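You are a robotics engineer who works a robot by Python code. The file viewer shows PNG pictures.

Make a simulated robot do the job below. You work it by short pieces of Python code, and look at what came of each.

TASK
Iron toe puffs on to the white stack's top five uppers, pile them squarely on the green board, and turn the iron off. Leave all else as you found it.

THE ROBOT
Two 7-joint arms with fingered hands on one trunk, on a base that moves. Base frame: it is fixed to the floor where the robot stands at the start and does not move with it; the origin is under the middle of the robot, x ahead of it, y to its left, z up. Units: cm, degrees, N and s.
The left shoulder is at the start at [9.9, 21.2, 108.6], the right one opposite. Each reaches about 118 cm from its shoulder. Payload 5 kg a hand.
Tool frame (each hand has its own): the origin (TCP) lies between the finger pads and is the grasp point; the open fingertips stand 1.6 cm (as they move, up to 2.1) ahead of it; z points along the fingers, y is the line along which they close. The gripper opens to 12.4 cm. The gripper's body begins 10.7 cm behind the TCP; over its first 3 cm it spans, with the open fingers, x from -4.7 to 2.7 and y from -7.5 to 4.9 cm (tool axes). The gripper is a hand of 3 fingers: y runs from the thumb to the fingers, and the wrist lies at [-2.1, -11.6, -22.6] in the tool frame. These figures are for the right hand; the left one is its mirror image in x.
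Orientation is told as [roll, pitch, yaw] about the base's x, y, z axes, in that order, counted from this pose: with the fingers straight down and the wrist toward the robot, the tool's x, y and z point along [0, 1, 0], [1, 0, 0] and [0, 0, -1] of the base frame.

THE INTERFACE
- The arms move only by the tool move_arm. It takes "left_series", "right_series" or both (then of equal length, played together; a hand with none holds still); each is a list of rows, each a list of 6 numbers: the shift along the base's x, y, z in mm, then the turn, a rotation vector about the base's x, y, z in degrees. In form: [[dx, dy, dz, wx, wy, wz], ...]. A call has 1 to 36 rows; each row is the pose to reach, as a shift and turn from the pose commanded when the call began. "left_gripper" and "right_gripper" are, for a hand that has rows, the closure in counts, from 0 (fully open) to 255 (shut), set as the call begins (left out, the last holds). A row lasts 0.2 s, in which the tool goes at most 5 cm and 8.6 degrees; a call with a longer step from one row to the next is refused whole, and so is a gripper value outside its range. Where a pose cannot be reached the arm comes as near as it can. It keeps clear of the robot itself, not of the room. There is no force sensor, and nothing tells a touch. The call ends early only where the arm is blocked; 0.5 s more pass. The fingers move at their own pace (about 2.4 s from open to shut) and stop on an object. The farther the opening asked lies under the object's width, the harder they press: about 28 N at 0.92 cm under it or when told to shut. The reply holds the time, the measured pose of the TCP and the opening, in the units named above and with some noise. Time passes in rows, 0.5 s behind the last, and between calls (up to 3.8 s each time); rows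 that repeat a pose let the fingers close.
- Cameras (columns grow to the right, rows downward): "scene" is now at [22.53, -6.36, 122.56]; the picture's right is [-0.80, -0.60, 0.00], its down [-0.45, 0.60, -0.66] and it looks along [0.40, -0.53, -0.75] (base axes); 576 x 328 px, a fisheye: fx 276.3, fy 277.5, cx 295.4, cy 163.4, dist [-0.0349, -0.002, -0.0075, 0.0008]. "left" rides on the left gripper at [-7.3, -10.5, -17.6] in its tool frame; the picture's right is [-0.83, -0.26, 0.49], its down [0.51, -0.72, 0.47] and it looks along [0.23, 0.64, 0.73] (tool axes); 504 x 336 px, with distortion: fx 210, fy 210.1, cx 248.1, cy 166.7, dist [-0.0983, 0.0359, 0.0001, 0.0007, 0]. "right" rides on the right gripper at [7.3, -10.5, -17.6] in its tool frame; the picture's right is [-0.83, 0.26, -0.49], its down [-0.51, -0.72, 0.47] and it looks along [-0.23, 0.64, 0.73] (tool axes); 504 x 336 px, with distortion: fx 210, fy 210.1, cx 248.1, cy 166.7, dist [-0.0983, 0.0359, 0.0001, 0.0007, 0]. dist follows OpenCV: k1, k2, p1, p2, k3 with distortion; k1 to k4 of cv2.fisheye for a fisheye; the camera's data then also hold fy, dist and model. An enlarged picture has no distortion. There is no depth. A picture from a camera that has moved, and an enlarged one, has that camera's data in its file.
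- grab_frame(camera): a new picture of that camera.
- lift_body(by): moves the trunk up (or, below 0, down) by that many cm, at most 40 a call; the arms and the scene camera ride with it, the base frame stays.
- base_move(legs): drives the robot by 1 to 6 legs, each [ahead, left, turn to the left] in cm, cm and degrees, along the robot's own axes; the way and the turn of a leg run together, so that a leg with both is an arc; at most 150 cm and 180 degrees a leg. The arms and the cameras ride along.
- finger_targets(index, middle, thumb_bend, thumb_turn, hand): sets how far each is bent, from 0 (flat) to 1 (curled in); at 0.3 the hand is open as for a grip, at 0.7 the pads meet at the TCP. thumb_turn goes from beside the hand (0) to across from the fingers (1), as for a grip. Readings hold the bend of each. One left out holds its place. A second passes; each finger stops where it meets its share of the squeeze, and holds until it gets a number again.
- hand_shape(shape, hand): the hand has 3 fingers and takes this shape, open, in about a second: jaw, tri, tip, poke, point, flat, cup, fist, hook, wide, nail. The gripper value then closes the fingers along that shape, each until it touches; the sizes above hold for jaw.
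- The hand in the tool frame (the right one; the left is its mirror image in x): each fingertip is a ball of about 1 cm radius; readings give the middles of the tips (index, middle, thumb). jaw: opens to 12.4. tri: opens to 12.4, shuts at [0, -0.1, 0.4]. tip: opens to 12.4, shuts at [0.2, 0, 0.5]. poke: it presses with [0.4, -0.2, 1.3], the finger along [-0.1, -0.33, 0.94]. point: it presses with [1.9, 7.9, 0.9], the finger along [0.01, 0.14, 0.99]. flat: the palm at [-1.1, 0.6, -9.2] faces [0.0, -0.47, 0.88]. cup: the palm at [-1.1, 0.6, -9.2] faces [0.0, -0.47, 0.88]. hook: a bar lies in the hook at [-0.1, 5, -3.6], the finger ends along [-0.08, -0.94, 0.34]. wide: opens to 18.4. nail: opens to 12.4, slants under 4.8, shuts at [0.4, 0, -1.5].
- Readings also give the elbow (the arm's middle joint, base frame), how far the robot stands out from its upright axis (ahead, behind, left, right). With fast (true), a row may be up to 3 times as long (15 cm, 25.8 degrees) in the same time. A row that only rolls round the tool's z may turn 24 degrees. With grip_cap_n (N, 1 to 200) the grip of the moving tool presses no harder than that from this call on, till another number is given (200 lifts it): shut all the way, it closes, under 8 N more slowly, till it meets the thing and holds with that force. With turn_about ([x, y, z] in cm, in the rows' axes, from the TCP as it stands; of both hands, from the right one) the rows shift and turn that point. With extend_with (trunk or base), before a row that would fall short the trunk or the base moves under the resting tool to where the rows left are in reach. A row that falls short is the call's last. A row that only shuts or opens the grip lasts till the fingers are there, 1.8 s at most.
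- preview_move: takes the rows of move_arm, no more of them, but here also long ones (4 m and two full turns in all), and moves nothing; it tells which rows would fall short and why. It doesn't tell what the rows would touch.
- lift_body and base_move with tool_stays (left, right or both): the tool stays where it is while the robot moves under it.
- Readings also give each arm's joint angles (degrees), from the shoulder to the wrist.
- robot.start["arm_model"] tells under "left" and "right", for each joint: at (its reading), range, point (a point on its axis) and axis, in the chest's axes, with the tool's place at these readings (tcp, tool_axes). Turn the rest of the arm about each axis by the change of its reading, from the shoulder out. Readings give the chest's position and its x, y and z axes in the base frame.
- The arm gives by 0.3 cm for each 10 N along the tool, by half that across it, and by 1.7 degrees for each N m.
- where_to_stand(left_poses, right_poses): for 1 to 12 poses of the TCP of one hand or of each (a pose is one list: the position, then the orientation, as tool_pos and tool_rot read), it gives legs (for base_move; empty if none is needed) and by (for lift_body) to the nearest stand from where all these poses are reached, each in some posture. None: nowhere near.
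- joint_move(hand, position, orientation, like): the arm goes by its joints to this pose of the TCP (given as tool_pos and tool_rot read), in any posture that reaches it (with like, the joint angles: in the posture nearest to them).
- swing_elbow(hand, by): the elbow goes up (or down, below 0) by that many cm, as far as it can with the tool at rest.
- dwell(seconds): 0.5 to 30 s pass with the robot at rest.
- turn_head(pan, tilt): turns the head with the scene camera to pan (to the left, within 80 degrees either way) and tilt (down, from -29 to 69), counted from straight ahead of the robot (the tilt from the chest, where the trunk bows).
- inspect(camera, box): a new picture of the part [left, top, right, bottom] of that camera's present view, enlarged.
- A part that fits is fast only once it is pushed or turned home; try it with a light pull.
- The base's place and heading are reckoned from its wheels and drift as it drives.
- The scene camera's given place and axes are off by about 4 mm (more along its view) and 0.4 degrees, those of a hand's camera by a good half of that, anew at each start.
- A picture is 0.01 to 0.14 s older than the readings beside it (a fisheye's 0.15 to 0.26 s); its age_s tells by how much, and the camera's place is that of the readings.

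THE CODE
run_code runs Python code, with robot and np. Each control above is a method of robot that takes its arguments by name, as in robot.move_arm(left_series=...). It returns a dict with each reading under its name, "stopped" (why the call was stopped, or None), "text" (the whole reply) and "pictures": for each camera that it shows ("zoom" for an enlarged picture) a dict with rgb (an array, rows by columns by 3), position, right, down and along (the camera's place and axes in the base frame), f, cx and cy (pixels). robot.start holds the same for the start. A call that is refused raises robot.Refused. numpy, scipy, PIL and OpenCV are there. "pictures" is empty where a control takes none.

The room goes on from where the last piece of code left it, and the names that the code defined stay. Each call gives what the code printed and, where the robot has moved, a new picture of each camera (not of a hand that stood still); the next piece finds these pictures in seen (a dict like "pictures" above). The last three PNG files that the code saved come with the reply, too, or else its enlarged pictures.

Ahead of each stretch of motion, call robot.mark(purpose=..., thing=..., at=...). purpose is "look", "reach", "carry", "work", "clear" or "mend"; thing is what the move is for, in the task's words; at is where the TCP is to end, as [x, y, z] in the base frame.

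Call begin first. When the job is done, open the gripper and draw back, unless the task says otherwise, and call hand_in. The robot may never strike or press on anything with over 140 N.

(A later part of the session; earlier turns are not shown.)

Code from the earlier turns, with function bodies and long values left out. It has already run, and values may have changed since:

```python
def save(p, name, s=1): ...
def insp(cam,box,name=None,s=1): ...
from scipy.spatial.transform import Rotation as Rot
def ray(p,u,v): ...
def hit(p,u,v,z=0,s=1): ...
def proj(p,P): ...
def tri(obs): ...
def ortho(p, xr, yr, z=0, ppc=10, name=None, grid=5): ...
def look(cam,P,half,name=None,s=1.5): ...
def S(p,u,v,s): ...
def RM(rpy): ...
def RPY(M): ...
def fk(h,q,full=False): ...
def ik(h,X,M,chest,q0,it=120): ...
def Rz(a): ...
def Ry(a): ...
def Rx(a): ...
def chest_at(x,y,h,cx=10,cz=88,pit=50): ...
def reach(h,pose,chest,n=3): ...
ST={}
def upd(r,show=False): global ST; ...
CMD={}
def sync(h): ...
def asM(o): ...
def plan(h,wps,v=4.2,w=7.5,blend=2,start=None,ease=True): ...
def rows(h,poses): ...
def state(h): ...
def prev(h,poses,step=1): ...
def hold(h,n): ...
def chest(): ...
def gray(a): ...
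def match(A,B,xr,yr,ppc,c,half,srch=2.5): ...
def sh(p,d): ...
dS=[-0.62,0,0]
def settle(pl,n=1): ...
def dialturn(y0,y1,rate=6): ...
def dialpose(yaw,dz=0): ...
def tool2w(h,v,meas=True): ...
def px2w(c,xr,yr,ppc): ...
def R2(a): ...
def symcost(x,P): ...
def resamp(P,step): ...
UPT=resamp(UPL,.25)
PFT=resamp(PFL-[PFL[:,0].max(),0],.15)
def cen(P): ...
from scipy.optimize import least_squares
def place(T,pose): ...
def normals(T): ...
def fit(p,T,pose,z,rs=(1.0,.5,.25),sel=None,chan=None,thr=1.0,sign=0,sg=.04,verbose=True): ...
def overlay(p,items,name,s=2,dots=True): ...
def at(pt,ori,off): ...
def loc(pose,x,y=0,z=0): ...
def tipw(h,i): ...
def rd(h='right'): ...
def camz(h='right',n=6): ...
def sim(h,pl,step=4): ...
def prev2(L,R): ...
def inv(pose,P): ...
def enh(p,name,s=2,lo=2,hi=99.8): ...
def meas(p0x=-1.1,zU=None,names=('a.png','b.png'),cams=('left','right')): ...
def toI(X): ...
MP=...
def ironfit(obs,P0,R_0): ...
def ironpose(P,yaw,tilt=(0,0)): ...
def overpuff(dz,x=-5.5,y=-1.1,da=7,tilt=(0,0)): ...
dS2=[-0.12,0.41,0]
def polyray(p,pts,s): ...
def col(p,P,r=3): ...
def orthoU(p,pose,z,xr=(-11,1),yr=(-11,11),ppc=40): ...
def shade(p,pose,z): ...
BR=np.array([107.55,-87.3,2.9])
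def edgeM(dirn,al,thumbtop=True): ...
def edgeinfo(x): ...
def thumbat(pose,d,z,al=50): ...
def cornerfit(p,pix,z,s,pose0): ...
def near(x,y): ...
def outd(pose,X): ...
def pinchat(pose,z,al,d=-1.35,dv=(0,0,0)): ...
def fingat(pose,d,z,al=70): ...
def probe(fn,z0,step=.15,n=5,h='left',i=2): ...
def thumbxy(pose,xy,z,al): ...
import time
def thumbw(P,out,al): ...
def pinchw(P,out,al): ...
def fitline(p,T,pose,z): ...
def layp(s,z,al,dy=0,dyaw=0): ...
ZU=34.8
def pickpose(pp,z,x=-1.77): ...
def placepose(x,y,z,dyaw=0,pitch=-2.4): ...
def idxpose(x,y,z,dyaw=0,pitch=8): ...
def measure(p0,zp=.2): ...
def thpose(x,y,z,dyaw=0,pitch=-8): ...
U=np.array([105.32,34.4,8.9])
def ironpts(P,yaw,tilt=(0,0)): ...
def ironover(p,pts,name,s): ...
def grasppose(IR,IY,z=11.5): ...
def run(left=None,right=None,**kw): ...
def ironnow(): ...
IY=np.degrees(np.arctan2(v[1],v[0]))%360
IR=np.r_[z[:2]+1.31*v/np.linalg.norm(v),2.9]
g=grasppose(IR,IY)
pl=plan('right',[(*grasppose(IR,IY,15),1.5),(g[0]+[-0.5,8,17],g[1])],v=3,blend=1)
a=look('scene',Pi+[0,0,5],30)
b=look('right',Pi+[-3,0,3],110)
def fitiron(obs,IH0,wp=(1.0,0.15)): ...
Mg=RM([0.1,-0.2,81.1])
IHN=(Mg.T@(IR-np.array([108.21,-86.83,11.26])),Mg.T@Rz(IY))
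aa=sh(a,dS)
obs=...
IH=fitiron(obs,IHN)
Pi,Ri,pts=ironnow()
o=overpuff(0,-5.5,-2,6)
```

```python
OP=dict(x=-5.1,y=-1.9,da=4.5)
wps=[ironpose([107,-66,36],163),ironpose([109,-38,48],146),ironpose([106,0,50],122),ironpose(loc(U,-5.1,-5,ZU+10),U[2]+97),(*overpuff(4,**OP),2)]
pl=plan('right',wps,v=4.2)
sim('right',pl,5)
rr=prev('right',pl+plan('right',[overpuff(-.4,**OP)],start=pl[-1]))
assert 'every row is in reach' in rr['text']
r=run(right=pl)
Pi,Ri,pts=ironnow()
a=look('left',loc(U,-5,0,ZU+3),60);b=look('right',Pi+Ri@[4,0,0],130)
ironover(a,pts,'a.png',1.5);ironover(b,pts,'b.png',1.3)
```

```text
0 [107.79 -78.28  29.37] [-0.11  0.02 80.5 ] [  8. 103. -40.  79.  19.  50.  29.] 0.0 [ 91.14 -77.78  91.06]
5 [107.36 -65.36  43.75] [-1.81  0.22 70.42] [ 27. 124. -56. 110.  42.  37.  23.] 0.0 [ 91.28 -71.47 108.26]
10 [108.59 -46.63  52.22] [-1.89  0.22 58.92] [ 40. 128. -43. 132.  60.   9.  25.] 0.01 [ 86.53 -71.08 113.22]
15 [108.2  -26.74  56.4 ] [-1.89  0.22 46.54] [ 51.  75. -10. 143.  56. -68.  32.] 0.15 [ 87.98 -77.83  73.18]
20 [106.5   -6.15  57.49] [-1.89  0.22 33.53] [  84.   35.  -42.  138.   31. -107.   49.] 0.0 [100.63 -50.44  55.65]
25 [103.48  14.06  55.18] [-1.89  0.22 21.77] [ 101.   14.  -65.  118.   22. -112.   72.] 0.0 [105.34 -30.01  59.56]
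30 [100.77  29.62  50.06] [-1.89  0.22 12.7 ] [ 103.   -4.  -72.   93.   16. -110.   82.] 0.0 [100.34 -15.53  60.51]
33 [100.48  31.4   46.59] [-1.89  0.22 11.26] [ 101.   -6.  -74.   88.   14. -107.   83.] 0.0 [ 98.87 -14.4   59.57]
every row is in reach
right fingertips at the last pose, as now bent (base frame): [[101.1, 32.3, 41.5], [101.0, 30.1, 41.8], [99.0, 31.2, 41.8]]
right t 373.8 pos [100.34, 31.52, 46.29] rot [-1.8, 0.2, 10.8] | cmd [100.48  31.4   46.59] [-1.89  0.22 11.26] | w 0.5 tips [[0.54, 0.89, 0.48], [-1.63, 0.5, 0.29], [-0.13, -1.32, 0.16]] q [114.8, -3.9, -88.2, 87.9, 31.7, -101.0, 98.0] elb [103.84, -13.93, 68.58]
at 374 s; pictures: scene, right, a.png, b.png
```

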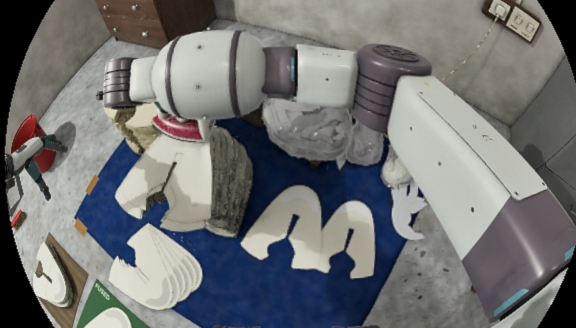

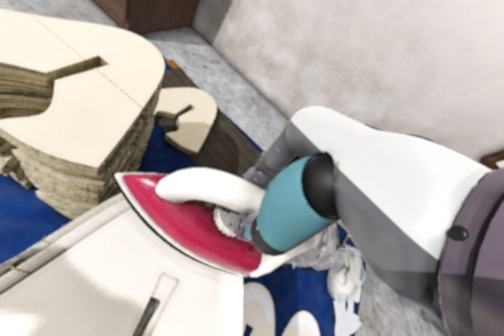

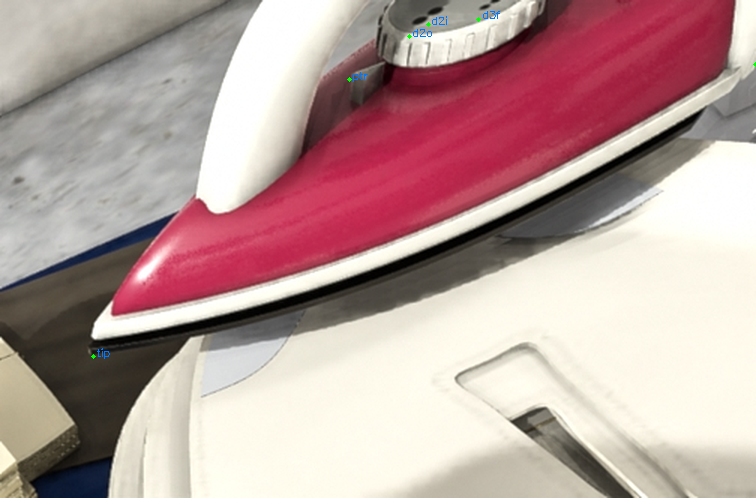

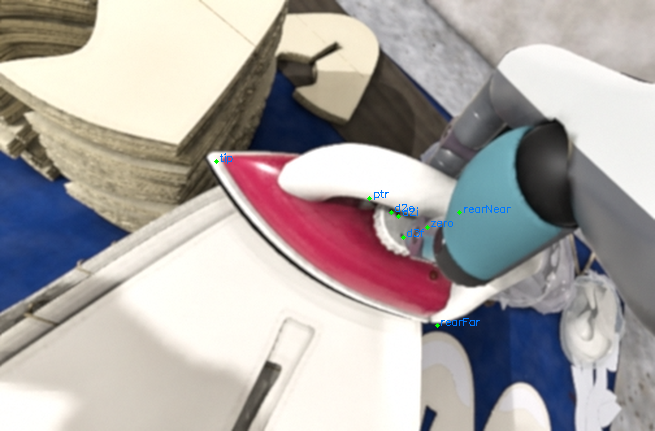

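```python
obs=[(a,1.5,'tip',(91,352)),(a,1.5,'d2o',(420,19)),(a,1.5,'d2i',(437,8)),(a,1.5,'d3f',(488,6)),(b,1.3,'tip',(207,157)),(b,1.3,'rearFar',(430,323))]
IH=fitiron(obs,IH,wp=(1.5,.3));print(IH)
o=overpuff(-.3,**OP);print(o[0],RPY(o[1]))
robot.mark(purpose="work",thing="toe puff",at=list(map(float,o[0])))
r=run(right=plan('right',[overpuff(1.5,**OP),(*o,.6)],v=1.2,blend=1))
t0=ST['clock']
Pi,Ri,pts=ironnow();print(inv(U,Pi[None]),Pi[2]-ZU)
a=look('left',loc(U,-5,0,ZU+2),60);b=look('right',Pi+Ri@[4,0,0],130)
ironover(a,pts,'a.png',1.5);ironover(b,pts,'b.png',1.3)
r=upd(robot.dwell(seconds=4.3));print(ST['clock']-t0)
robot.mark(purpose="carry",thing="iron",at=list(map(float,ironpose(IR,IY)[0])))
r=run(right=plan('right',[(*overpuff(2,**OP),1.2),ironpose(loc(U,-4,-9,ZU+11),U[2]+100)],v=3,blend=1))
c=look('left',loc(U,-4,0,ZU+1),45,'c.png',1.6)
```

```text
dx [ 0.28 -0.15 -0.53 -2.22  3.04 -1.88] res [-0.16 -0.43 -0.09  0.1   0.01  0.09  0.06 -0.03  0.01  0.12  0.48  0.04]
(array([0.85, 0.04, 7.25]), array([[ 0.99, -0.07, -0.09],
       [-0.07, -1.  , -0.04],
       [-0.08,  0.05, -1.  ]]))
[100.86  31.56  41.79] [-4.98  2.33  9.25]
right t 375.6 pos [100.99, 31.87, 42.37] rot [-4.7, 1.8, 9.0] | cmd [100.86  31.56  41.79] [-4.98  2.33  9.25] | w 0.52 tips [[0.61, 0.79, 0.36], [-1.63, 0.5, 0.29], [-0.18, -1.34, 0.17]] q [112.8, -6.0, -89.4, 81.7, 31.8, -99.8, 96.7] elb [102.45, -12.53, 66.96]
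[[-4.86 -1.58]] 0.28198673246217965
4.2999999999999545
right t 381.7 pos [102.84, 25.1, 52.89] rot [-4.8, 2.0, 14.3] | cmd [103.06  24.75  53.09] [-4.98  2.33 14.75] | w 0.53 tips [[1.08, 0.77, 0.39], [-1.59, 0.47, 0.24], [0.23, -1.17, 0.18]] q [121.7, 4.0, -87.1, 98.3, 40.9, -103.7, 94.6] elb [108.67, -19.06, 73.65]
at 382 s; pictures: scene, right, a.png, b.png, c.png
```

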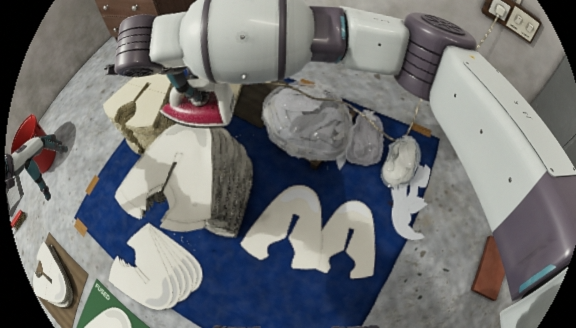

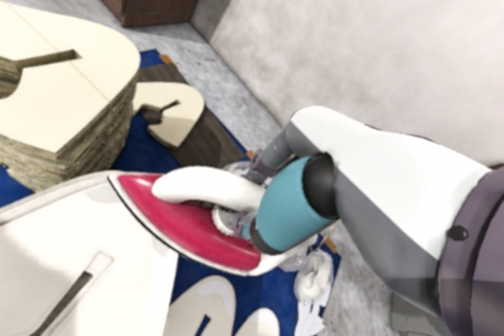

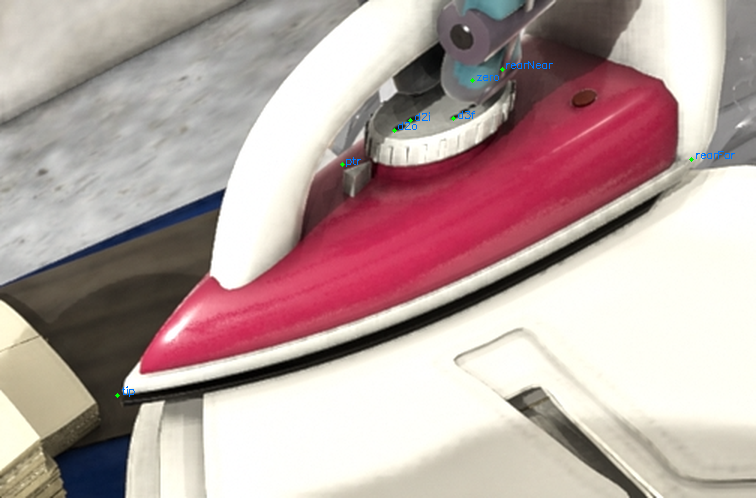

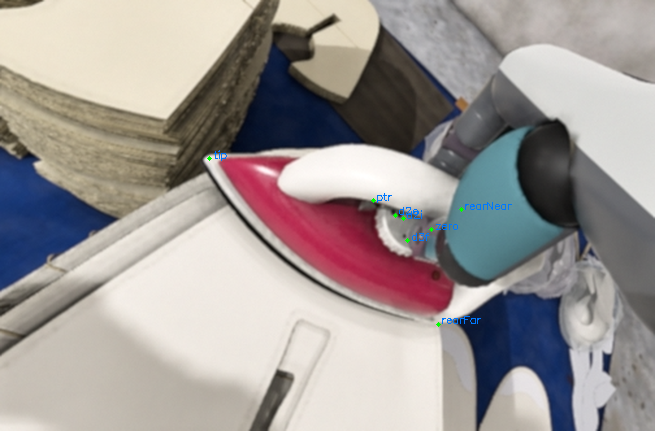

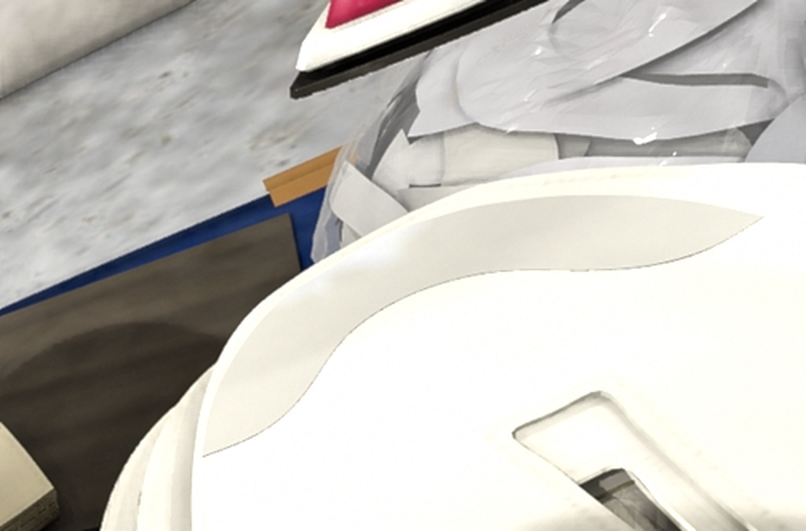

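```python
c=look('left',loc(U,-2.5,0,ZU),28,'a.png',1.6)
b=look('right',loc(U,-4,2,ZU),70,'b.png',1.4)
s=look('scene',loc(U,-4,0,ZU),25,'c.png',1.3)
```

```text
at 382 s; pictures: a.png, b.png, c.png
```

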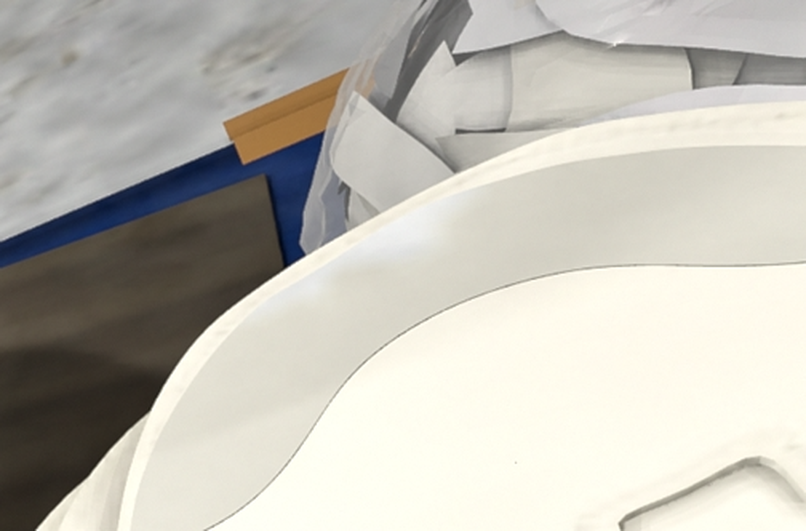

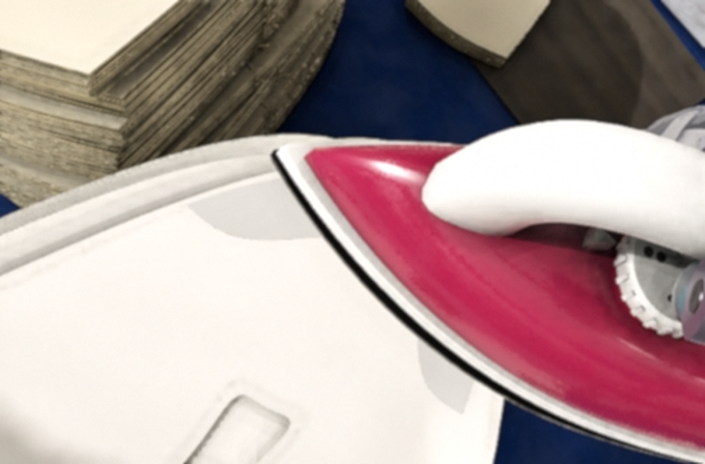

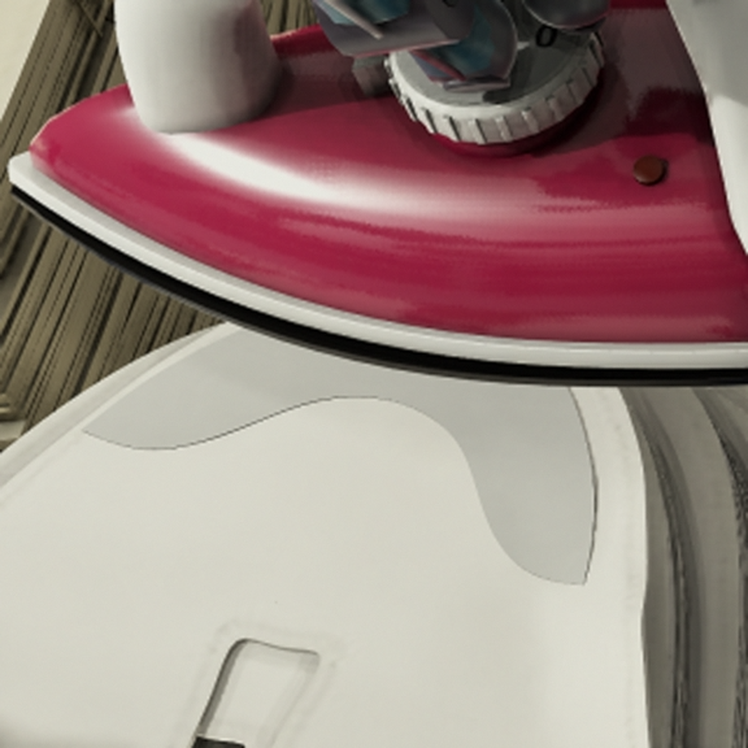

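```python
for uv in [(420,230),(300,295),(455,200),(255,315)]: print(uv,inv(U,hit(c,*uv,ZU+.05,1.6)[None]))
# sole outline from the picture taken during the press
pts_=[(123,405),(200,396),(300,372),(400,338),(500,294),(600,240),(655,207)]
W=np.array([hit(a,u,v,ZU+.15,1.5) for u,v in pts_]);L=inv(U,W);print(L)
print('iron origin',inv(U,Pi[None]),np.degrees(np.arctan2(Ri[1,0],Ri[0,0]))-U[2], 'tilt',Ri[2])
print([(np.array(Ri).T@(w-Pi)).round(2) for w in W])
im=ortho(c,(94,108),(24,44),ZU,40,'a.png',grid=2)
```

```text
(420, 230) [[-1.6  -0.63]]
(300, 295) [[-1.7   1.89]]
(455, 200) [[-1.22 -1.51]]
(255, 315) [[-1.6  2.8]]
[[ -6.34  11.5 ]
 [ -8.06   8.74]
 [ -9.39   5.22]
 [-10.07   1.78]
 [-10.19  -1.64]
 [ -9.82  -5.12]
 [ -9.46  -7.04]]
iron origin [[-4.86 -1.58]] 94.2399832674898 tilt [ 0.   -0.01  1.  ]
[array([13.15,  0.51, -0.18]), array([10.53,  2.43, -0.15]), array([ 7.12,  4.01, -0.12]), array([ 3.74,  4.95, -0.1 ]), array([ 0.33,  5.32, -0.08]), array([-3.16,  5.21, -0.07]), array([-5.1 ,  4.99, -0.06])]
at 382 s; pictures: a.png
```

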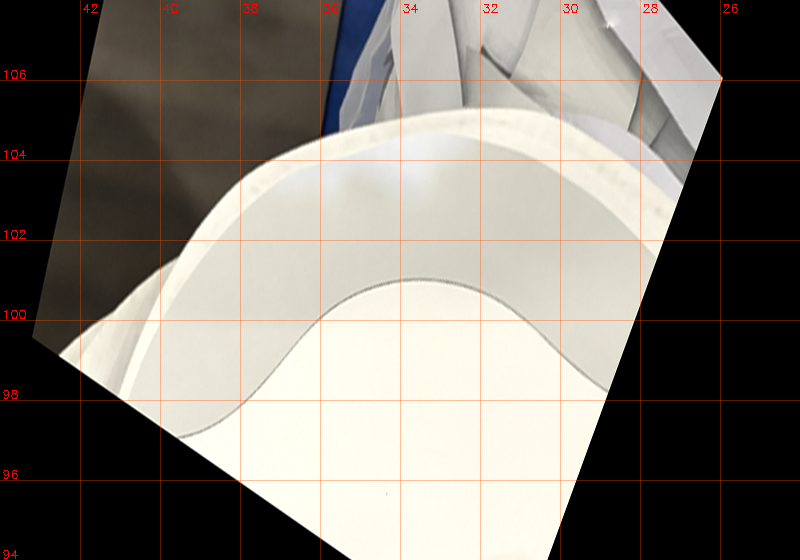

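```python
OP2=dict(x=-2.0,y=-1.6,da=3,tilt=(10,0))
o=overpuff(-.3,**OP2);print(o[0],RPY(o[1]))
pl=plan('right',[overpuff(3,**OP2),(*overpuff(1.0,**OP2),1.0),(*o,.5)],v=2.5,blend=1)
sim('right',pl,3);rr=prev('right',pl)
assert 'every row is in reach' in rr['text']
robot.mark(purpose="work",thing="toe puff",at=list(map(float,o[0])))
r=run(right=pl)
Pi,Ri,pts=ironnow();print(inv(U,Pi[None]),Pi[2]-ZU,Ri[2])
a=look('left',loc(U,-3,0,ZU+1),50,'a.png',1.5)
r=upd(robot.dwell(seconds=4.0))
robot.mark(purpose="carry",thing="iron",at=list(map(float,ironpose(IR,IY)[0])))
r=run(right=plan('right',[(*overpuff(2,**OP2),1.2),ironpose(loc(U,-1,-14,ZU+13),U[2]+102)],v=3,blend=1))
c=look('left',loc(U,-3.5,0,ZU),35,'b.png',1.6)
s=look('scene',loc(U,-4,0,ZU),25,'c.png',1.3)
```

```text
[105.11  32.59  41.63] [-5.71 12.3   7.66]
0 [103.26  25.49  52.32] [-4.99  3.27 14.09] [ 121.    4.  -87.   96.   42. -103.   94.] 0.02 [108.51 -18.76  73.62]
3 [104.49  30.22  47.4 ] [-5.36  9.29  9.84] [119.  -2. -86.  82.  44. -99.  91.] 0.0 [105.7  -14.53  71.49]
6 [105.11  32.59  43.54] [-5.71 12.3   7.66] [117.  -6. -86.  73.  44. -95.  90.] 0.01 [103.64 -12.13  70.03]
9 [105.11  32.59  41.85] [-5.71 12.3   7.66] [116.  -6. -87.  72.  44. -94.  90.] 0.0 [103.29 -12.12  69.26]
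10 [105.11  32.59  41.63] [-5.71 12.3   7.66] [115.  -6. -87.  72.  44. -94.  90.] 0.0 [103.24 -12.12  69.17]
every row is in reach
right fingertips at the last pose, as now bent (base frame): [[105.5, 33.9, 40.7], [105.7, 31.2, 41.3], [103.7, 32.7, 41.4]]
right t 384.4 pos [105.06, 32.69, 41.77] rot [-5.7, 12.1, 7.6] | cmd [105.11  32.59  41.63] [-5.71 12.3   7.66] | w 0.56 tips [[0.87, 0.74, 0.4], [-1.52, 0.35, 0.27], [0.09, -1.22, 0.23]] q [117.6, -6.4, -90.1, 71.4, 46.5, -92.4, 91.6] elb [103.75, -11.72, 70.71]
[[-2.01 -1.49]] -0.17001531278394566 [-0.    0.17  0.99]
right t 390.6 pos [106.67, 20.6, 54.88] rot [-5.0, 2.0, 16.6] | cmd [106.8   20.28  55.09] [-4.98  2.33 16.75] | w 0.56 tips [[0.89, 0.77, 0.34], [-1.52, 0.35, 0.27], [0.16, -1.25, 0.17]] q [126.1, 11.1, -88.8, 103.3, 44.9, -99.8, 92.7] elb [111.54, -24.44, 77.3]
at 391 s; pictures: scene, right, a.png, b.png, c.png
```

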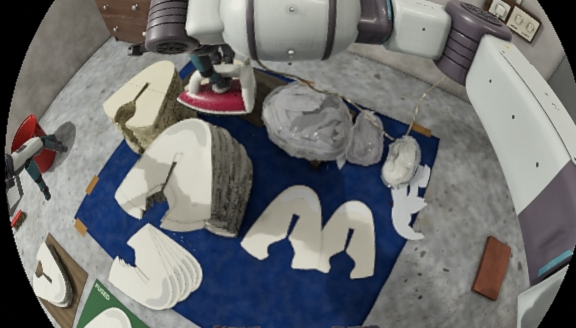

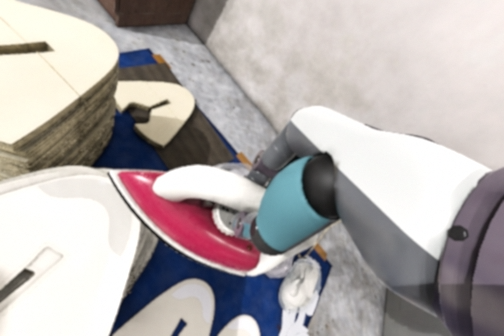

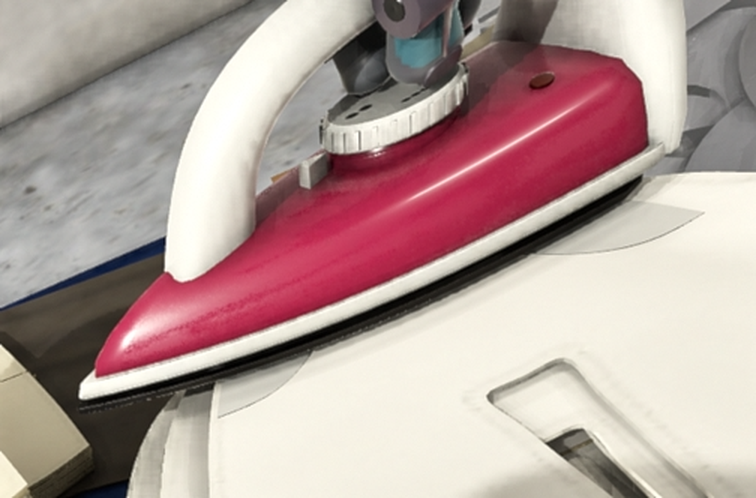

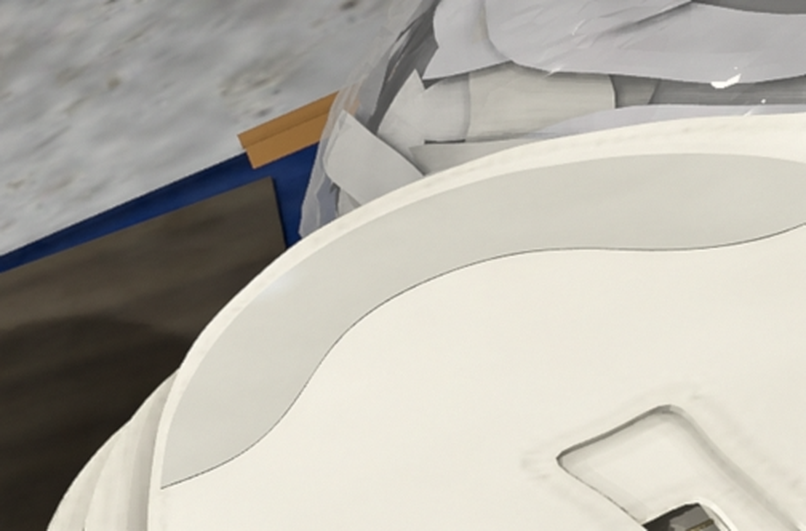

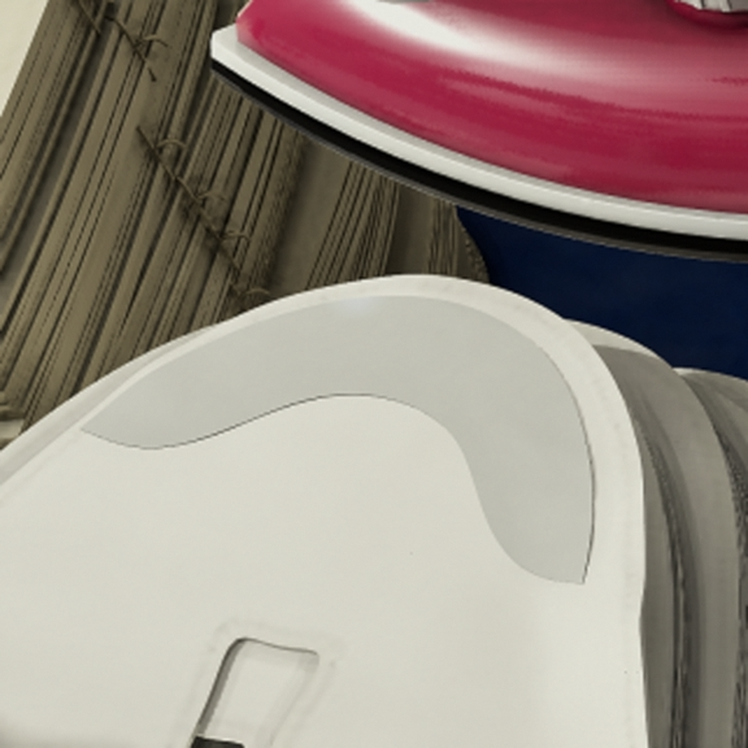

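```python
ps=look('scene',loc(U,-12,0,ZU),55);p=sh(ps,dS2)
u=fit(p,UPT,U,ZU,rs=(.5,.3,.15));s2=sh(s,dS2)
ut=fit(s2,UPT,u,ZU,rs=(.4,.2,.12),sel=(UPT[:,0]>-14)&(UPT[:,1]>-4.5))
pp=fit(s2,PFT,np.r_[loc(u,-.8)[:2],u[2]-4],ZU+.1,rs=(.6,.3,.15),thr=.5,sign=1)
print('puff2',inv(ut,pp[None]),pp[2]-ut[2],inv(u,pp[None]),pp[2]-u[2]);overlay(s2,[(UPT,ut,ZU),(PFT,pp,ZU+.1)],'a.png',1.3)
u2=u
wps=[ironpose([106,0,50],122),ironpose([109,-38,46],146),ironpose([106,-66,30],163),ironpose([107,-83,13],168.5),(*ironpose(BR+[0,0,3.5],168.5),2)]
pl=plan('right',wps,v=4.2)
pl2=plan('right',[ironpose(BR+[0,0,-.3],168.5)],v=.7,blend=1,start=pl[-1])
sim('right',pl+pl2,5);rr=prev('right',pl+pl2)
```

```text
fit [105.27  34.48   9.79] n 468 / 532 inl 282 med 0.051
fit [105.25  34.46   9.7 ] n 98 / 119 inl 75 med 0.03
fit [104.51  34.     3.52] n 268 / 268 inl 232 med 0.031
puff2 [[-0.81 -0.33]] -6.181162809669903 [[-0.83 -0.35]] -6.268760687976579
0 [106.78  19.16  55.21] [-4.98  2.33 17.36] [ 126.   13.  -89.  105.   45. -100.   92.] 0.0 [111.83 -25.8   77.57]
5 [106.45  -0.1   57.04] [-4.98  2.33 27.97] [127.  38. -88. 131.  46. -94.  84.] 0.0 [112.55 -46.76  79.44]
10 [107.95 -20.51  55.13] [-4.98  2.33 40.81] [125.  73. -91. 143.  46. -69.  58.] 0.02 [ 99.15 -71.68  82.47]
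15 [109.02 -40.52  51.74] [-4.98  2.33 53.42] [121. 103. -94. 137.  66. -40.  10.] 0.01 [ 78.14 -83.57  87.9 ]
20 [107.11 -58.32  41.6 ] [-4.98  2.33 64.27] [ 117.  112. -107.  120.  109.  -27.  -58.] 0.0 [ 70.58 -84.76  90.27]
25 [106.78 -74.23  28.88] [-4.98  2.33 71.57] [ 140.  109. -137.   92.  140.  -38. -107.] 0.01 [ 71.93 -84.68  83.01]
30 [107.56 -85.    16.93] [-4.98  2.33 74.35] [ 131.   96. -146.   77.  163.  -35. -129.] 7.22 [ 81.48 -82.52  83.55]
35 [107.83 -87.11  12.75] [-4.98  2.33 74.35] [ 128.   92. -146.   76.  163.  -32. -128.] 10.84 [ 84.07 -81.53  83.3 ]
40 [107.83 -87.11   9.89] [-4.98  2.33 74.35] [  38.   66.  -40.   38.  160.  -58. -139.] 0.02 [ 81.93 -77.07  64.84]
right hand would fall short: row 15, 16, 17, 18, 19, 20, 21 (row 15: joint 3, 5 at its end (1 is at the shoulder); short by 5.3 cm and 1.0 degrees; another posture of the arm reaches the last pose; with extend_with the robot looks for a place from which the rows are in reach)
right fingertips at the last pose, as now bent (base frame): [[107.1, -86.0, 9.2], [109.3, -87.0, 9.6], [107.3, -88.1, 9.5]]
at 391 s; pictures: scene, a.png
```

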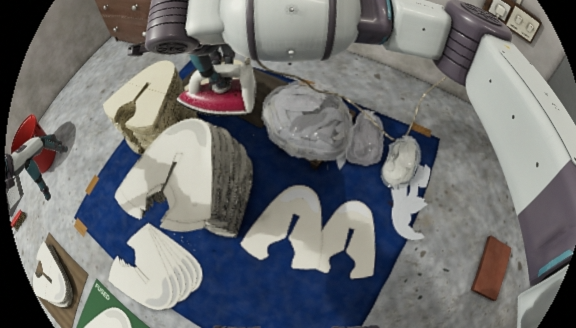

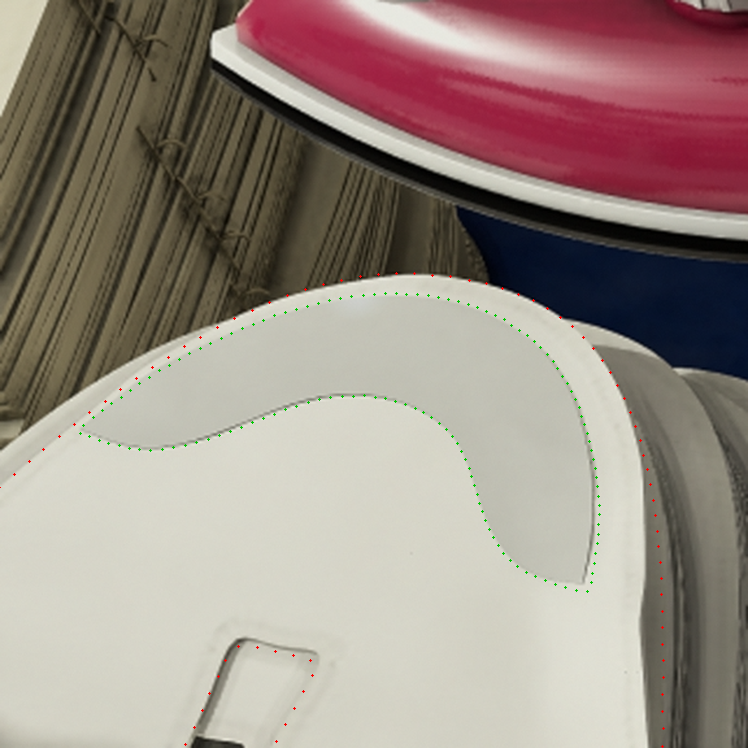

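```python
end=[ironpose([107,-83,13],168.5),(*ironpose(BR+[0,0,3.5],168.5),2)]
cands={'low':[ironpose([107,0,44],122),ironpose([111,-45,33],150),ironpose([108,-78,20],168)],
'mid':[ironpose([110,0,45],122),ironpose([116,-38,40],146),ironpose([112,-66,28],163)],
'far':[ironpose([112,0,46],125),ironpose([122,-35,44],150),ironpose([116,-64,30],165)],
'low2':[ironpose([108,0,42],125),ironpose([114,-30,34],145),ironpose([112,-62,24],163)]}
for k,w in cands.items():
    pl=plan('right',w+end,v=4.2);pl2=plan('right',[ironpose(BR+[0,0,-.3],168.5)],v=.7,blend=1,start=pl[-1])
    print(k);sim('right',pl+pl2,8);rr=prev('right',pl+pl2)
```

```text
low
0 [106.83  19.17  54.88] [-4.98  2.33 17.36] [126.  13. -89. 105.  45. -99.  92.] 0.0 [111.8  -25.82  77.41]
8 [108.38 -11.91  48.38] [-4.98  2.33 35.24] [122.  57. -97. 136.  35. -76.  73.] 0.0 [106.65 -61.43  78.24]
16 [111.11 -43.83  40.46] [-4.98  2.33 55.13] [ 116.   98. -105.  127.   58.  -26.    9.] 0.0 [ 81.73 -82.51  86.43]
24 [108.58 -74.47  28.57] [-4.98  2.33 72.01] [ 135.  105. -135.   89.  147.  -37. -112.] 0.01 [ 75.12 -84.23  83.97]
32 [107.83 -87.11  13.69] [-4.98  2.33 74.35] [ 129.   93. -146.   76.  163.  -33. -128.] 10.17 [ 83.39 -81.81  83.4 ]
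39 [107.83 -87.11   9.89] [-4.98  2.33 74.35] [  38.   66.  -40.   38.  160.  -58. -139.] 0.02 [ 81.93 -77.07  64.84]
right hand would fall short: row 14, 15, 16, 17, 18, 19, 20 (row 14: joint 3, 5 at its end (1 is at the shoulder); short by 5.0 cm and 0.0 degrees; another posture of the arm reaches the last pose; with extend_with the robot looks for a place from which the rows are in reach)
right fingertips at the last pose, as now bent (base frame): [[107.1, -86.0, 9.2], [109.3, -87.0, 9.6], [107.3, -88.1, 9.5]]
mid
0 [107.    19.15  54.93] [-4.98  2.33 17.37] [126.  13. -89. 105.  45. -99.  92.] 0.0 [111.83 -25.89  77.46]
8 [112.29 -12.49  50.65] [-4.98  2.33 35.72] [124.  59. -94. 133.  41. -73.  67.] 0.0 [106.11 -62.69  79.6 ]
16 [115.33 -44.81  44.33] [-4.98  2.33 56.04] [ 120.   98. -101.  123.   74.  -31.   -5.] 0.0 [ 81.72 -82.51  86.46]
24 [110.03 -73.48  28.53] [-4.98  2.33 71.33] [ 135.  103. -136.   89.  147.  -36. -110.] 0.01 [ 76.42 -83.96  83.91]
32 [107.83 -87.11  13.69] [-4.98  2.33 74.35] [ 129.   93. -146.   76.  163.  -33. -128.] 10.17 [ 83.39 -81.81  83.4 ]
39 [107.83 -87.11   9.89] [-4.98  2.33 74.35] [  38.   66.  -40.   38.  160.  -58. -139.] 0.02 [ 81.93 -77.07  64.84]
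right hand would fall short: row 14, 15, 16, 17, 18, 19, 20 (row 14: joint 3, 5 at its end (1 is at the shoulder); short by 5.5 cm and 1.0 degrees; another posture of the arm reaches the last pose; with extend_with the robot looks for a place from which the rows are in reach)
right fingertips at the last pose, as now bent (base frame): [[107.1, -86.0, 9.2], [109.3, -87.0, 9.6], [107.3, -88.1, 9.5]]
far
0 [107.11  19.17  54.99] [-4.98  2.33 17.52] [126.  13. -89. 105.  45. -99.  92.] 0.0 [111.85 -25.93  77.51]
8 [115.71 -11.84  52.61] [-4.98  2.33 39.31] [125.  59. -92. 128.  46. -69.  59.] 0.0 [106.24 -62.73  80.59]
16 [120.58 -43.24  47.25] [-4.98  2.33 60.17] [123.  93. -98. 117.  85. -36. -17.] 0.01 [ 85.2  -81.15  85.56]
24 [112.89 -70.98  30.89] [-4.98  2.33 72.17] [ 127.  101. -126.   91.  146.  -35. -105.] 0.01 [ 78.4  -83.52  85.17]
32 [107.79 -86.81  14.15] [-4.98  2.33 74.35] [ 129.   94. -146.   76.  163.  -33. -128.] 9.75 [ 83.1  -81.93  83.44]
40 [107.83 -87.11   9.89] [-4.98  2.33 74.35] [  38.   66.  -40.   38.  160.  -58. -139.] 0.02 [ 81.93 -77.07  64.84]
right hand would fall short: row 15, 16, 17, 18, 19, 20, 21 (row 15: joint 3, 5 at its end (1 is at the shoulder); short by 6.5 cm and 0.0 degrees; another posture of the arm reaches the last pose; with extend_with the robot looks for a place from which the rows are in reach)
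right fingertips at the last pose, as now bent (base frame): [[107.1, -86.0, 9.2], [109.3, -87.0, 9.6], [107.3, -88.1, 9.5]]
low2
0 [106.89  19.2   54.78] [-4.98  2.33 17.5 ] [126.  13. -89. 105.  45. -99.  92.] 0.0 [111.8  -25.83  77.38]
8 [110.52 -10.98  46.36] [-4.98  2.33 38.17] [121.  56. -98. 132.  35. -71.  70.] 0.0 [106.86 -60.95  77.87]
16 [113.55 -42.16  37.45] [-4.98  2.33 57.75] [ 119.   92. -109.  122.   59.  -24.    7.] 0.0 [ 85.6  -80.95  84.63]
24 [109.77 -72.38  25.76] [-4.98  2.33 71.62] [ 134.   99. -140.   88.  157.  -32. -118.] 0.02 [ 79.26 -83.23  83.76]
32 [107.83 -87.11  13.69] [-4.98  2.33 74.35] [ 129.   93. -146.   76.  163.  -33. -128.] 10.17 [ 83.39 -81.81  83.4 ]
39 [107.83 -87.11   9.89] [-4.98  2.33 74.35] [  38.   66.  -40.   38.  160.  -58. -139.] 0.02 [ 81.93 -77.07  64.84]
right hand would fall short: row 14, 15, 16, 17, 18, 19, 20 (row 14: joint 3, 5 at its end (1 is at the shoulder); short by 7.4 cm and 2.0 degrees; another posture of the arm reaches the last pose; with extend_with the robot looks for a place from which the rows are in reach)
right fingertips at the last pose, as now bent (base frame): [[107.1, -86.0, 9.2], [109.3, -87.0, 9.6], [107.3, -88.1, 9.5]]
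at 391 s; pictures: scene
```

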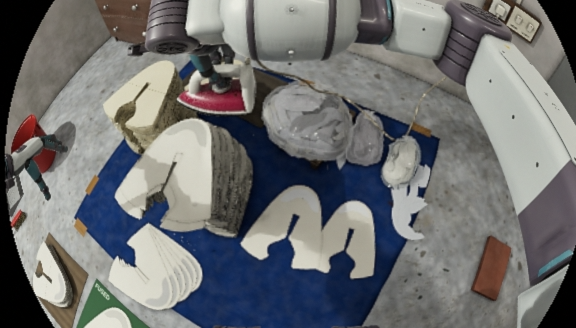

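```python
def simq(h,pl,q,step=8,verbose=True):
    worst=0;mx=0
    for i,(P,M) in enumerate(pl):
        q0=q;q,e,el=ik(h,P,M,chest(),q);worst=max(worst,e);mx=max(mx,abs(q-q0).max())
        if verbose and (i%step==0 or i==len(pl)-1): print('  ',i,q.round(0),round(e,2),el)
    return worst,mx,q
def nullsw(h,pose,q,dz):
    q=np.array(q,float);_,_,el0=ik(h,*pose,chest(),q)
    for k in range(200):
        x,m,P,A=fk(h,q,True);J=np.r_[np.cross(A,x-P).T,30*A.T];n=np.linalg.svd(J)[2][-1]
        c=[ik(h,*pose,chest(),q+s*n*1.5) for s in (1,-1)];b=min(c,key=lambda t:t[2][2]*(1 if dz<0 else -1));q=b[0]
        if abs(b[2][2]-el0[2])>=abs(dz): break
    return q,b[2]
w=cands['mid'];pl=plan('right',w+end,v=4.2);pl2=plan('right',[ironpose(BR+[0,0,-.3],168.5)],v=.7,blend=1,start=pl[-1])
for dz in (-6,-10,-14,-18,-22):
    q,el=nullsw('right',CMD['right'],ST['right_joint angles'],dz);print(dz,q.round(0),el);print(simq('right',pl+pl2,q,10))
```

```text
-6 [ 118.   11.  -80.  103.   38. -105.   86.] [109.95 -24.68  71.49]
   0 [ 118.   12.  -80.  105.   38. -105.   85.] 0.02 [110.24 -25.9   71.38]
   10 [110.  71. -81. 134.  43. -64.  51.] 0.0 [ 98.85 -71.23  78.18]
   20 [ 107.  103. -101.  109.  124.  -24.  -72.] 0.01 [ 77.9  -83.55  89.47]
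   30 [ 130.   95. -146.   76.  163.  -34. -129.] 8.66 [ 82.37 -82.2   83.51]
   39 [  38.   66.  -40.   38.  160.  -58. -139.] 0.02 [ 81.93 -77.07  64.84]
(np.float64(12.19399040534338), np.float64(105.72196989876079), array([  37.63,   66.47,  -40.46,   37.89,  159.7 ,  -58.16, -138.92]))
-10 [ 112.    9.  -74.  103.   32. -109.   80.] [108.25 -24.32  67.4 ]
   0 [ 112.   11.  -74.  105.   32. -109.   80.] 0.02 [108.53 -25.54  67.24]
   10 [100.  70. -70. 134.  43. -67.  48.] 0.0 [ 98.01 -71.34  75.64]
   20 [ 98. 103. -93. 109. 129. -22. -75.] 0.01 [ 78.93 -83.17  90.71]
   30 [ 130.   95. -146.   76.  163.  -34. -129.] 8.66 [ 82.37 -82.2   83.51]
   39 [  38.   66.  -40.   38.  160.  -58. -139.] 0.02 [ 81.93 -77.07  64.84]
(np.float64(12.193990405343387), np.float64(105.7219698987609), array([  37.63,   66.47,  -40.46,   37.89,  159.7 ,  -58.16, -138.92]))
-14 [ 106.    7.  -68.  103.   25. -112.   74.] [105.86 -23.59  63.18]
   0 [ 106.    9.  -68.  105.   25. -112.   74.] 0.02 [106.12 -24.8   62.96]
   10 [ 89.  68. -57. 134.  42. -70.  45.] 0.0 [ 96.84 -71.21  72.3 ]
   20 [ 89. 103. -86. 109. 134. -21. -79.] 0.01 [ 79.93 -82.74  91.86]
   30 [ 130.   95. -146.   76.  163.  -34. -129.] 8.66 [ 82.37 -82.2   83.51]
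   39 [  38.   66.  -40.   38.  160.  -58. -139.] 0.02 [ 81.93 -77.07  64.84]
(np.float64(12.193990405343408), np.float64(105.7219698987602), array([  37.63,   66.47,  -40.46,   37.89,  159.7 ,  -58.16, -138.92]))
-18 [ 101.    5.  -62.  103.   17. -114.   67.] [102.95 -22.53  59.31]
   0 [ 101.    6.  -62.  105.   18. -114.   67.] 0.0 [103.59 -23.87  59.5 ]
   10 [ 79.  65. -45. 134.  42. -73.  40.] 0.0 [ 95.42 -70.7   68.49]
   20 [ 83. 103. -81. 109. 138. -20. -82.] 0.01 [ 80.64 -82.42  92.63]
   30 [ 130.   95. -146.   76.  163.  -34. -129.] 8.66 [ 82.37 -82.2   83.51]
   39 [  38.   66.  -40.   38.  160.  -58. -139.] 0.02 [ 81.93 -77.07  64.84]
(np.float64(12.193990405343378), np.float64(105.72196989876097), array([  37.63,   66.47,  -40.46,   37.89,  159.7 ,  -58.16, -138.92]))
-22 [ 101.    5.  -62.  103.   18. -114.   68.] [103.28 -22.66  59.69]
   0 [ 101.    6.  -62.  105.   18. -114.   67.] 0.0 [103.59 -23.87  59.5 ]
   10 [ 79.  65. -45. 134.  42. -73.  40.] 0.0 [ 95.42 -70.7   68.49]
   20 [ 83. 103. -81. 109. 138. -20. -82.] 0.01 [ 80.64 -82.42  92.63]
   30 [ 130.   95. -146.   76.  163.  -34. -129.] 8.66 [ 82.37 -82.2   83.51]
   39 [  38.   66.  -40.   38.  160.  -58. -139.] 0.02 [ 81.93 -77.07  64.84]
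(np.float64(12.193990405343333), np.float64(105.7219698987613), array([  37.63,   66.47,  -40.46,   37.89,  159.7 ,  -58.16, -138.92]))
at 391 s; pictures: none, as the robot has not moved
```

```python
def pv(h,poses):
    ps=poses
    while len(ps)>36: ps=ps[::-1][::2][::-1]
    r=robot.preview_move(**{h+'_series':rows(h,ps)});return 'every row is in reach' in r['text'],r
rng=np.random.default_rng(0);good=[]
t0=time.time()
for k in range(40):
    x1,x2,x3=rng.uniform(100,120),rng.uniform(95,125),rng.uniform(98,116)
    z2,z3=rng.uniform(28,50),rng.uniform(18,36);y2,y3=rng.uniform(110,165),rng.uniform(130,175)
    t2=rng.uniform(-12,12,2);t3=rng.uniform(-12,12,2)
    w=[ironpose([x1,0,46],min(y2,125)),ironpose([x2,-36,z2],y2,t2),ironpose([x3,-64,z3],y3,t3)]
    pl=plan('right',w+end,v=4.2);pl2=plan('right',[ironpose(BR+[0,0,-.3],168.5)],v=.7,blend=1,start=pl[-1])
    ok,rr=pv('right',pl+pl2)
    wo,mx,q=simq('right',pl+pl2,np.array(ST['right_joint angles']),verbose=False)
    if ok or wo<.5: good.append(w);print(k,ok,np.round([x1,x2,z2,y2,*t2,x3,z3,y3,*t3]),round(wo,1),round(mx),q.round(0))
print(time.time()-t0,rr.keys())
```

```text
0 True [113. 103.  28. 160.   6.   1.  99.  33. 157.  10.   8.] 0.0 31 [ 38.  66. -41.  38. -20.  58.  41.]
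5 True [103. 109.  33. 132. -10.   2. 112.  19. 139.  -5.   4.] 0.4 25 [  84.   66. -141.   38.   48.   63.   19.]
7 True [120. 123.  45. 139.  -2.   6. 106.  27. 165.   5.  10.] 12.2 106 [  38.   66.  -40.   38.  160.  -58. -139.]
11 True [109. 124.  34. 159.  -9.  -5. 108.  22. 140.   2.   1.] 12.2 106 [  38.   66.  -40.   38.  160.  -58. -139.]
12 True [116. 112.  37. 144.  -3.   1. 103.  33. 173.   2.   8.] 12.2 106 [  38.   66.  -40.   38.  160.  -58. -139.]
13 True [103. 107.  29. 133. -12.  -3. 114.  33. 167. -10.   4.] 0.0 10 [  78.   68. -127.   38.   38.   61.   22.]
16 True [113. 124.  44. 124.   4.   5. 115.  33. 136.  -8.  -3.] 12.2 106 [  38.   66.  -40.   38.  160.  -58. -139.]
17 True [118. 112.  32. 139.  12.   2. 108.  27. 134. -12.   7.] 0.0 11 [  84.   66. -141.   38.   48.   63.   19.]
18 True [120. 113.  32. 121.   2.  11. 104.  30. 156. -10.  -0.] 0.0 13 [  70.   70. -110.   38.   27.   59.   25.]
19 True [115. 100.  29. 115.   9.  -1. 105.  31. 148.  10.   6.] 0.0 34 [ 36.  66. -36.  38. -24.  59.  42.]
20 True [118.  99.  30. 145.  -8.   4.  99.  34. 152.  -4.   5.] 0.1 16 [  83.   66. -140.   38.   47.   63.   19.]
21 True [109. 110.  30. 121.  -0.  12. 112.  28. 166.  -8.  11.] 0.0 13 [  77.   69. -124.   38.   36.   60.   23.]
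22 True [116. 109.  41. 160.   8.  -3. 113.  30. 133.  -4.  12.] 0.0 19 [  66.   70. -101.   38.   21.   58.   27.]
24 True [107. 108.  30. 110.   8.  -9. 108.  25. 163.   5.   8.] 0.0 40 [ 35.  65. -33.  38. -26.  59.  43.]
27 True [119. 116.  48. 112.   2.   8. 113.  28. 162.   1.   8.] 12.2 106 [  38.   66.  -40.   38.  160.  -58. -139.]
29 True [117. 112.  48. 148.  -8.   4. 107.  20. 145.  -3.  -4.] 12.2 106 [  38.   66.  -40.   38.  160.  -58. -139.]
32 True [112. 116.  35. 160.  -6.   8. 100.  31. 145.   2.  -1.] 12.2 106 [  38.   66.  -40.   38.  160.  -58. -139.]
34 True [113. 117.  36. 133.  -7.  11.  99.  27. 132.  -8.   8.] 0.0 25 [  84.   66. -141.   38.   48.   63.   19.]
36 True [115.  98.  37. 162. -12.  -4. 106.  22. 134.  12.  -6.] 12.2 106 [  38.   66.  -40.   38.  160.  -58. -139.]
38 True [113. 106.  33. 119.   1.   4. 108.  32. 156.   6.  -9.] 12.2 106 [  38.   66.  -40.   38.  160.  -58. -139.]
39 True [112. 107.  43. 150.  -1.  -5. 109.  29. 153.  -7.   5.] 12.2 106 [  38.   66.  -40.   38.  160.  -58. -139.]
113.78645539283752 dict_keys(['stopped', 'text', 'every row is in reach', 'right fingertips at the last pose, as now bent (base frame)', 'pictures'])
at 391 s; pictures: scene
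```

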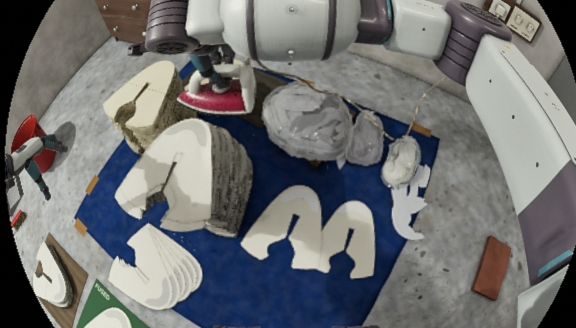

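```python
back=[ironpose([110,0,46],116),ironpose([112,-36,36],124,(-5,6)),ironpose([108,-64,27],146,(-7,4))]
pl=plan('right',back+end,v=4.2);pl2=plan('right',[ironpose(BR+[0,0,-.3],168.5)],v=.7,blend=1,start=pl[-1])
ok,rr=pv('right',pl+pl2);wo,mx,q=simq('right',pl+pl2,np.array(ST['right_joint angles']));print(ok,wo,mx)
assert ok and wo<.5 and mx<20
r=run(right=pl)
Pi,Ri,pts=ironnow()
a=look('scene',Pi+[0,0,3],28);b=look('right',Pi+[-3,0,3],130)
ironover(sh(a,dS),pts,'a.png',1.2);ironover(b,pts,'b.png',1.3)
```

```text
0 [126.  13. -89. 105.  45. -99.  92.] 0.0 [111.81 -25.81  77.47]
   8 [122.  54. -95. 135.  35. -85.  81.] 0.0 [107.78 -59.37  78.09]
   16 [ 112.   98. -106.  135.   12.  -37.   62.] 0.0 [ 81.47 -82.6   86.67]
   24 [ 112.  102. -124.   93.    2.   26.   45.] 0.01 [ 77.5  -83.74  87.52]
   32 [  92.   73. -140.   47.   39.   59.   20.] 0.0 [ 92.12 -75.15  72.84]
   39 [  83.   67. -138.   38.   46.   62.   20.] 0.02 [ 91.99 -72.94  67.55]
True 0.017628123832956276 9.245672736408522
right t 397.7 pos [107.69, -87.04, 13.61] rot [-4.6, 2.2, 74.2] | cmd [107.83 -87.11  13.69] [-4.98  2.33 74.35] | w 0.55 tips [[0.67, 0.76, 0.26], [-1.52, 0.35, 0.27], [-0.04, -1.22, 0.21]] q [82.3, 75.3, -122.7, 47.3, 29.1, 56.7, 23.6] elb [89.9, -76.18, 72.8]
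at 398 s; pictures: scene, right, a.png, b.png
```

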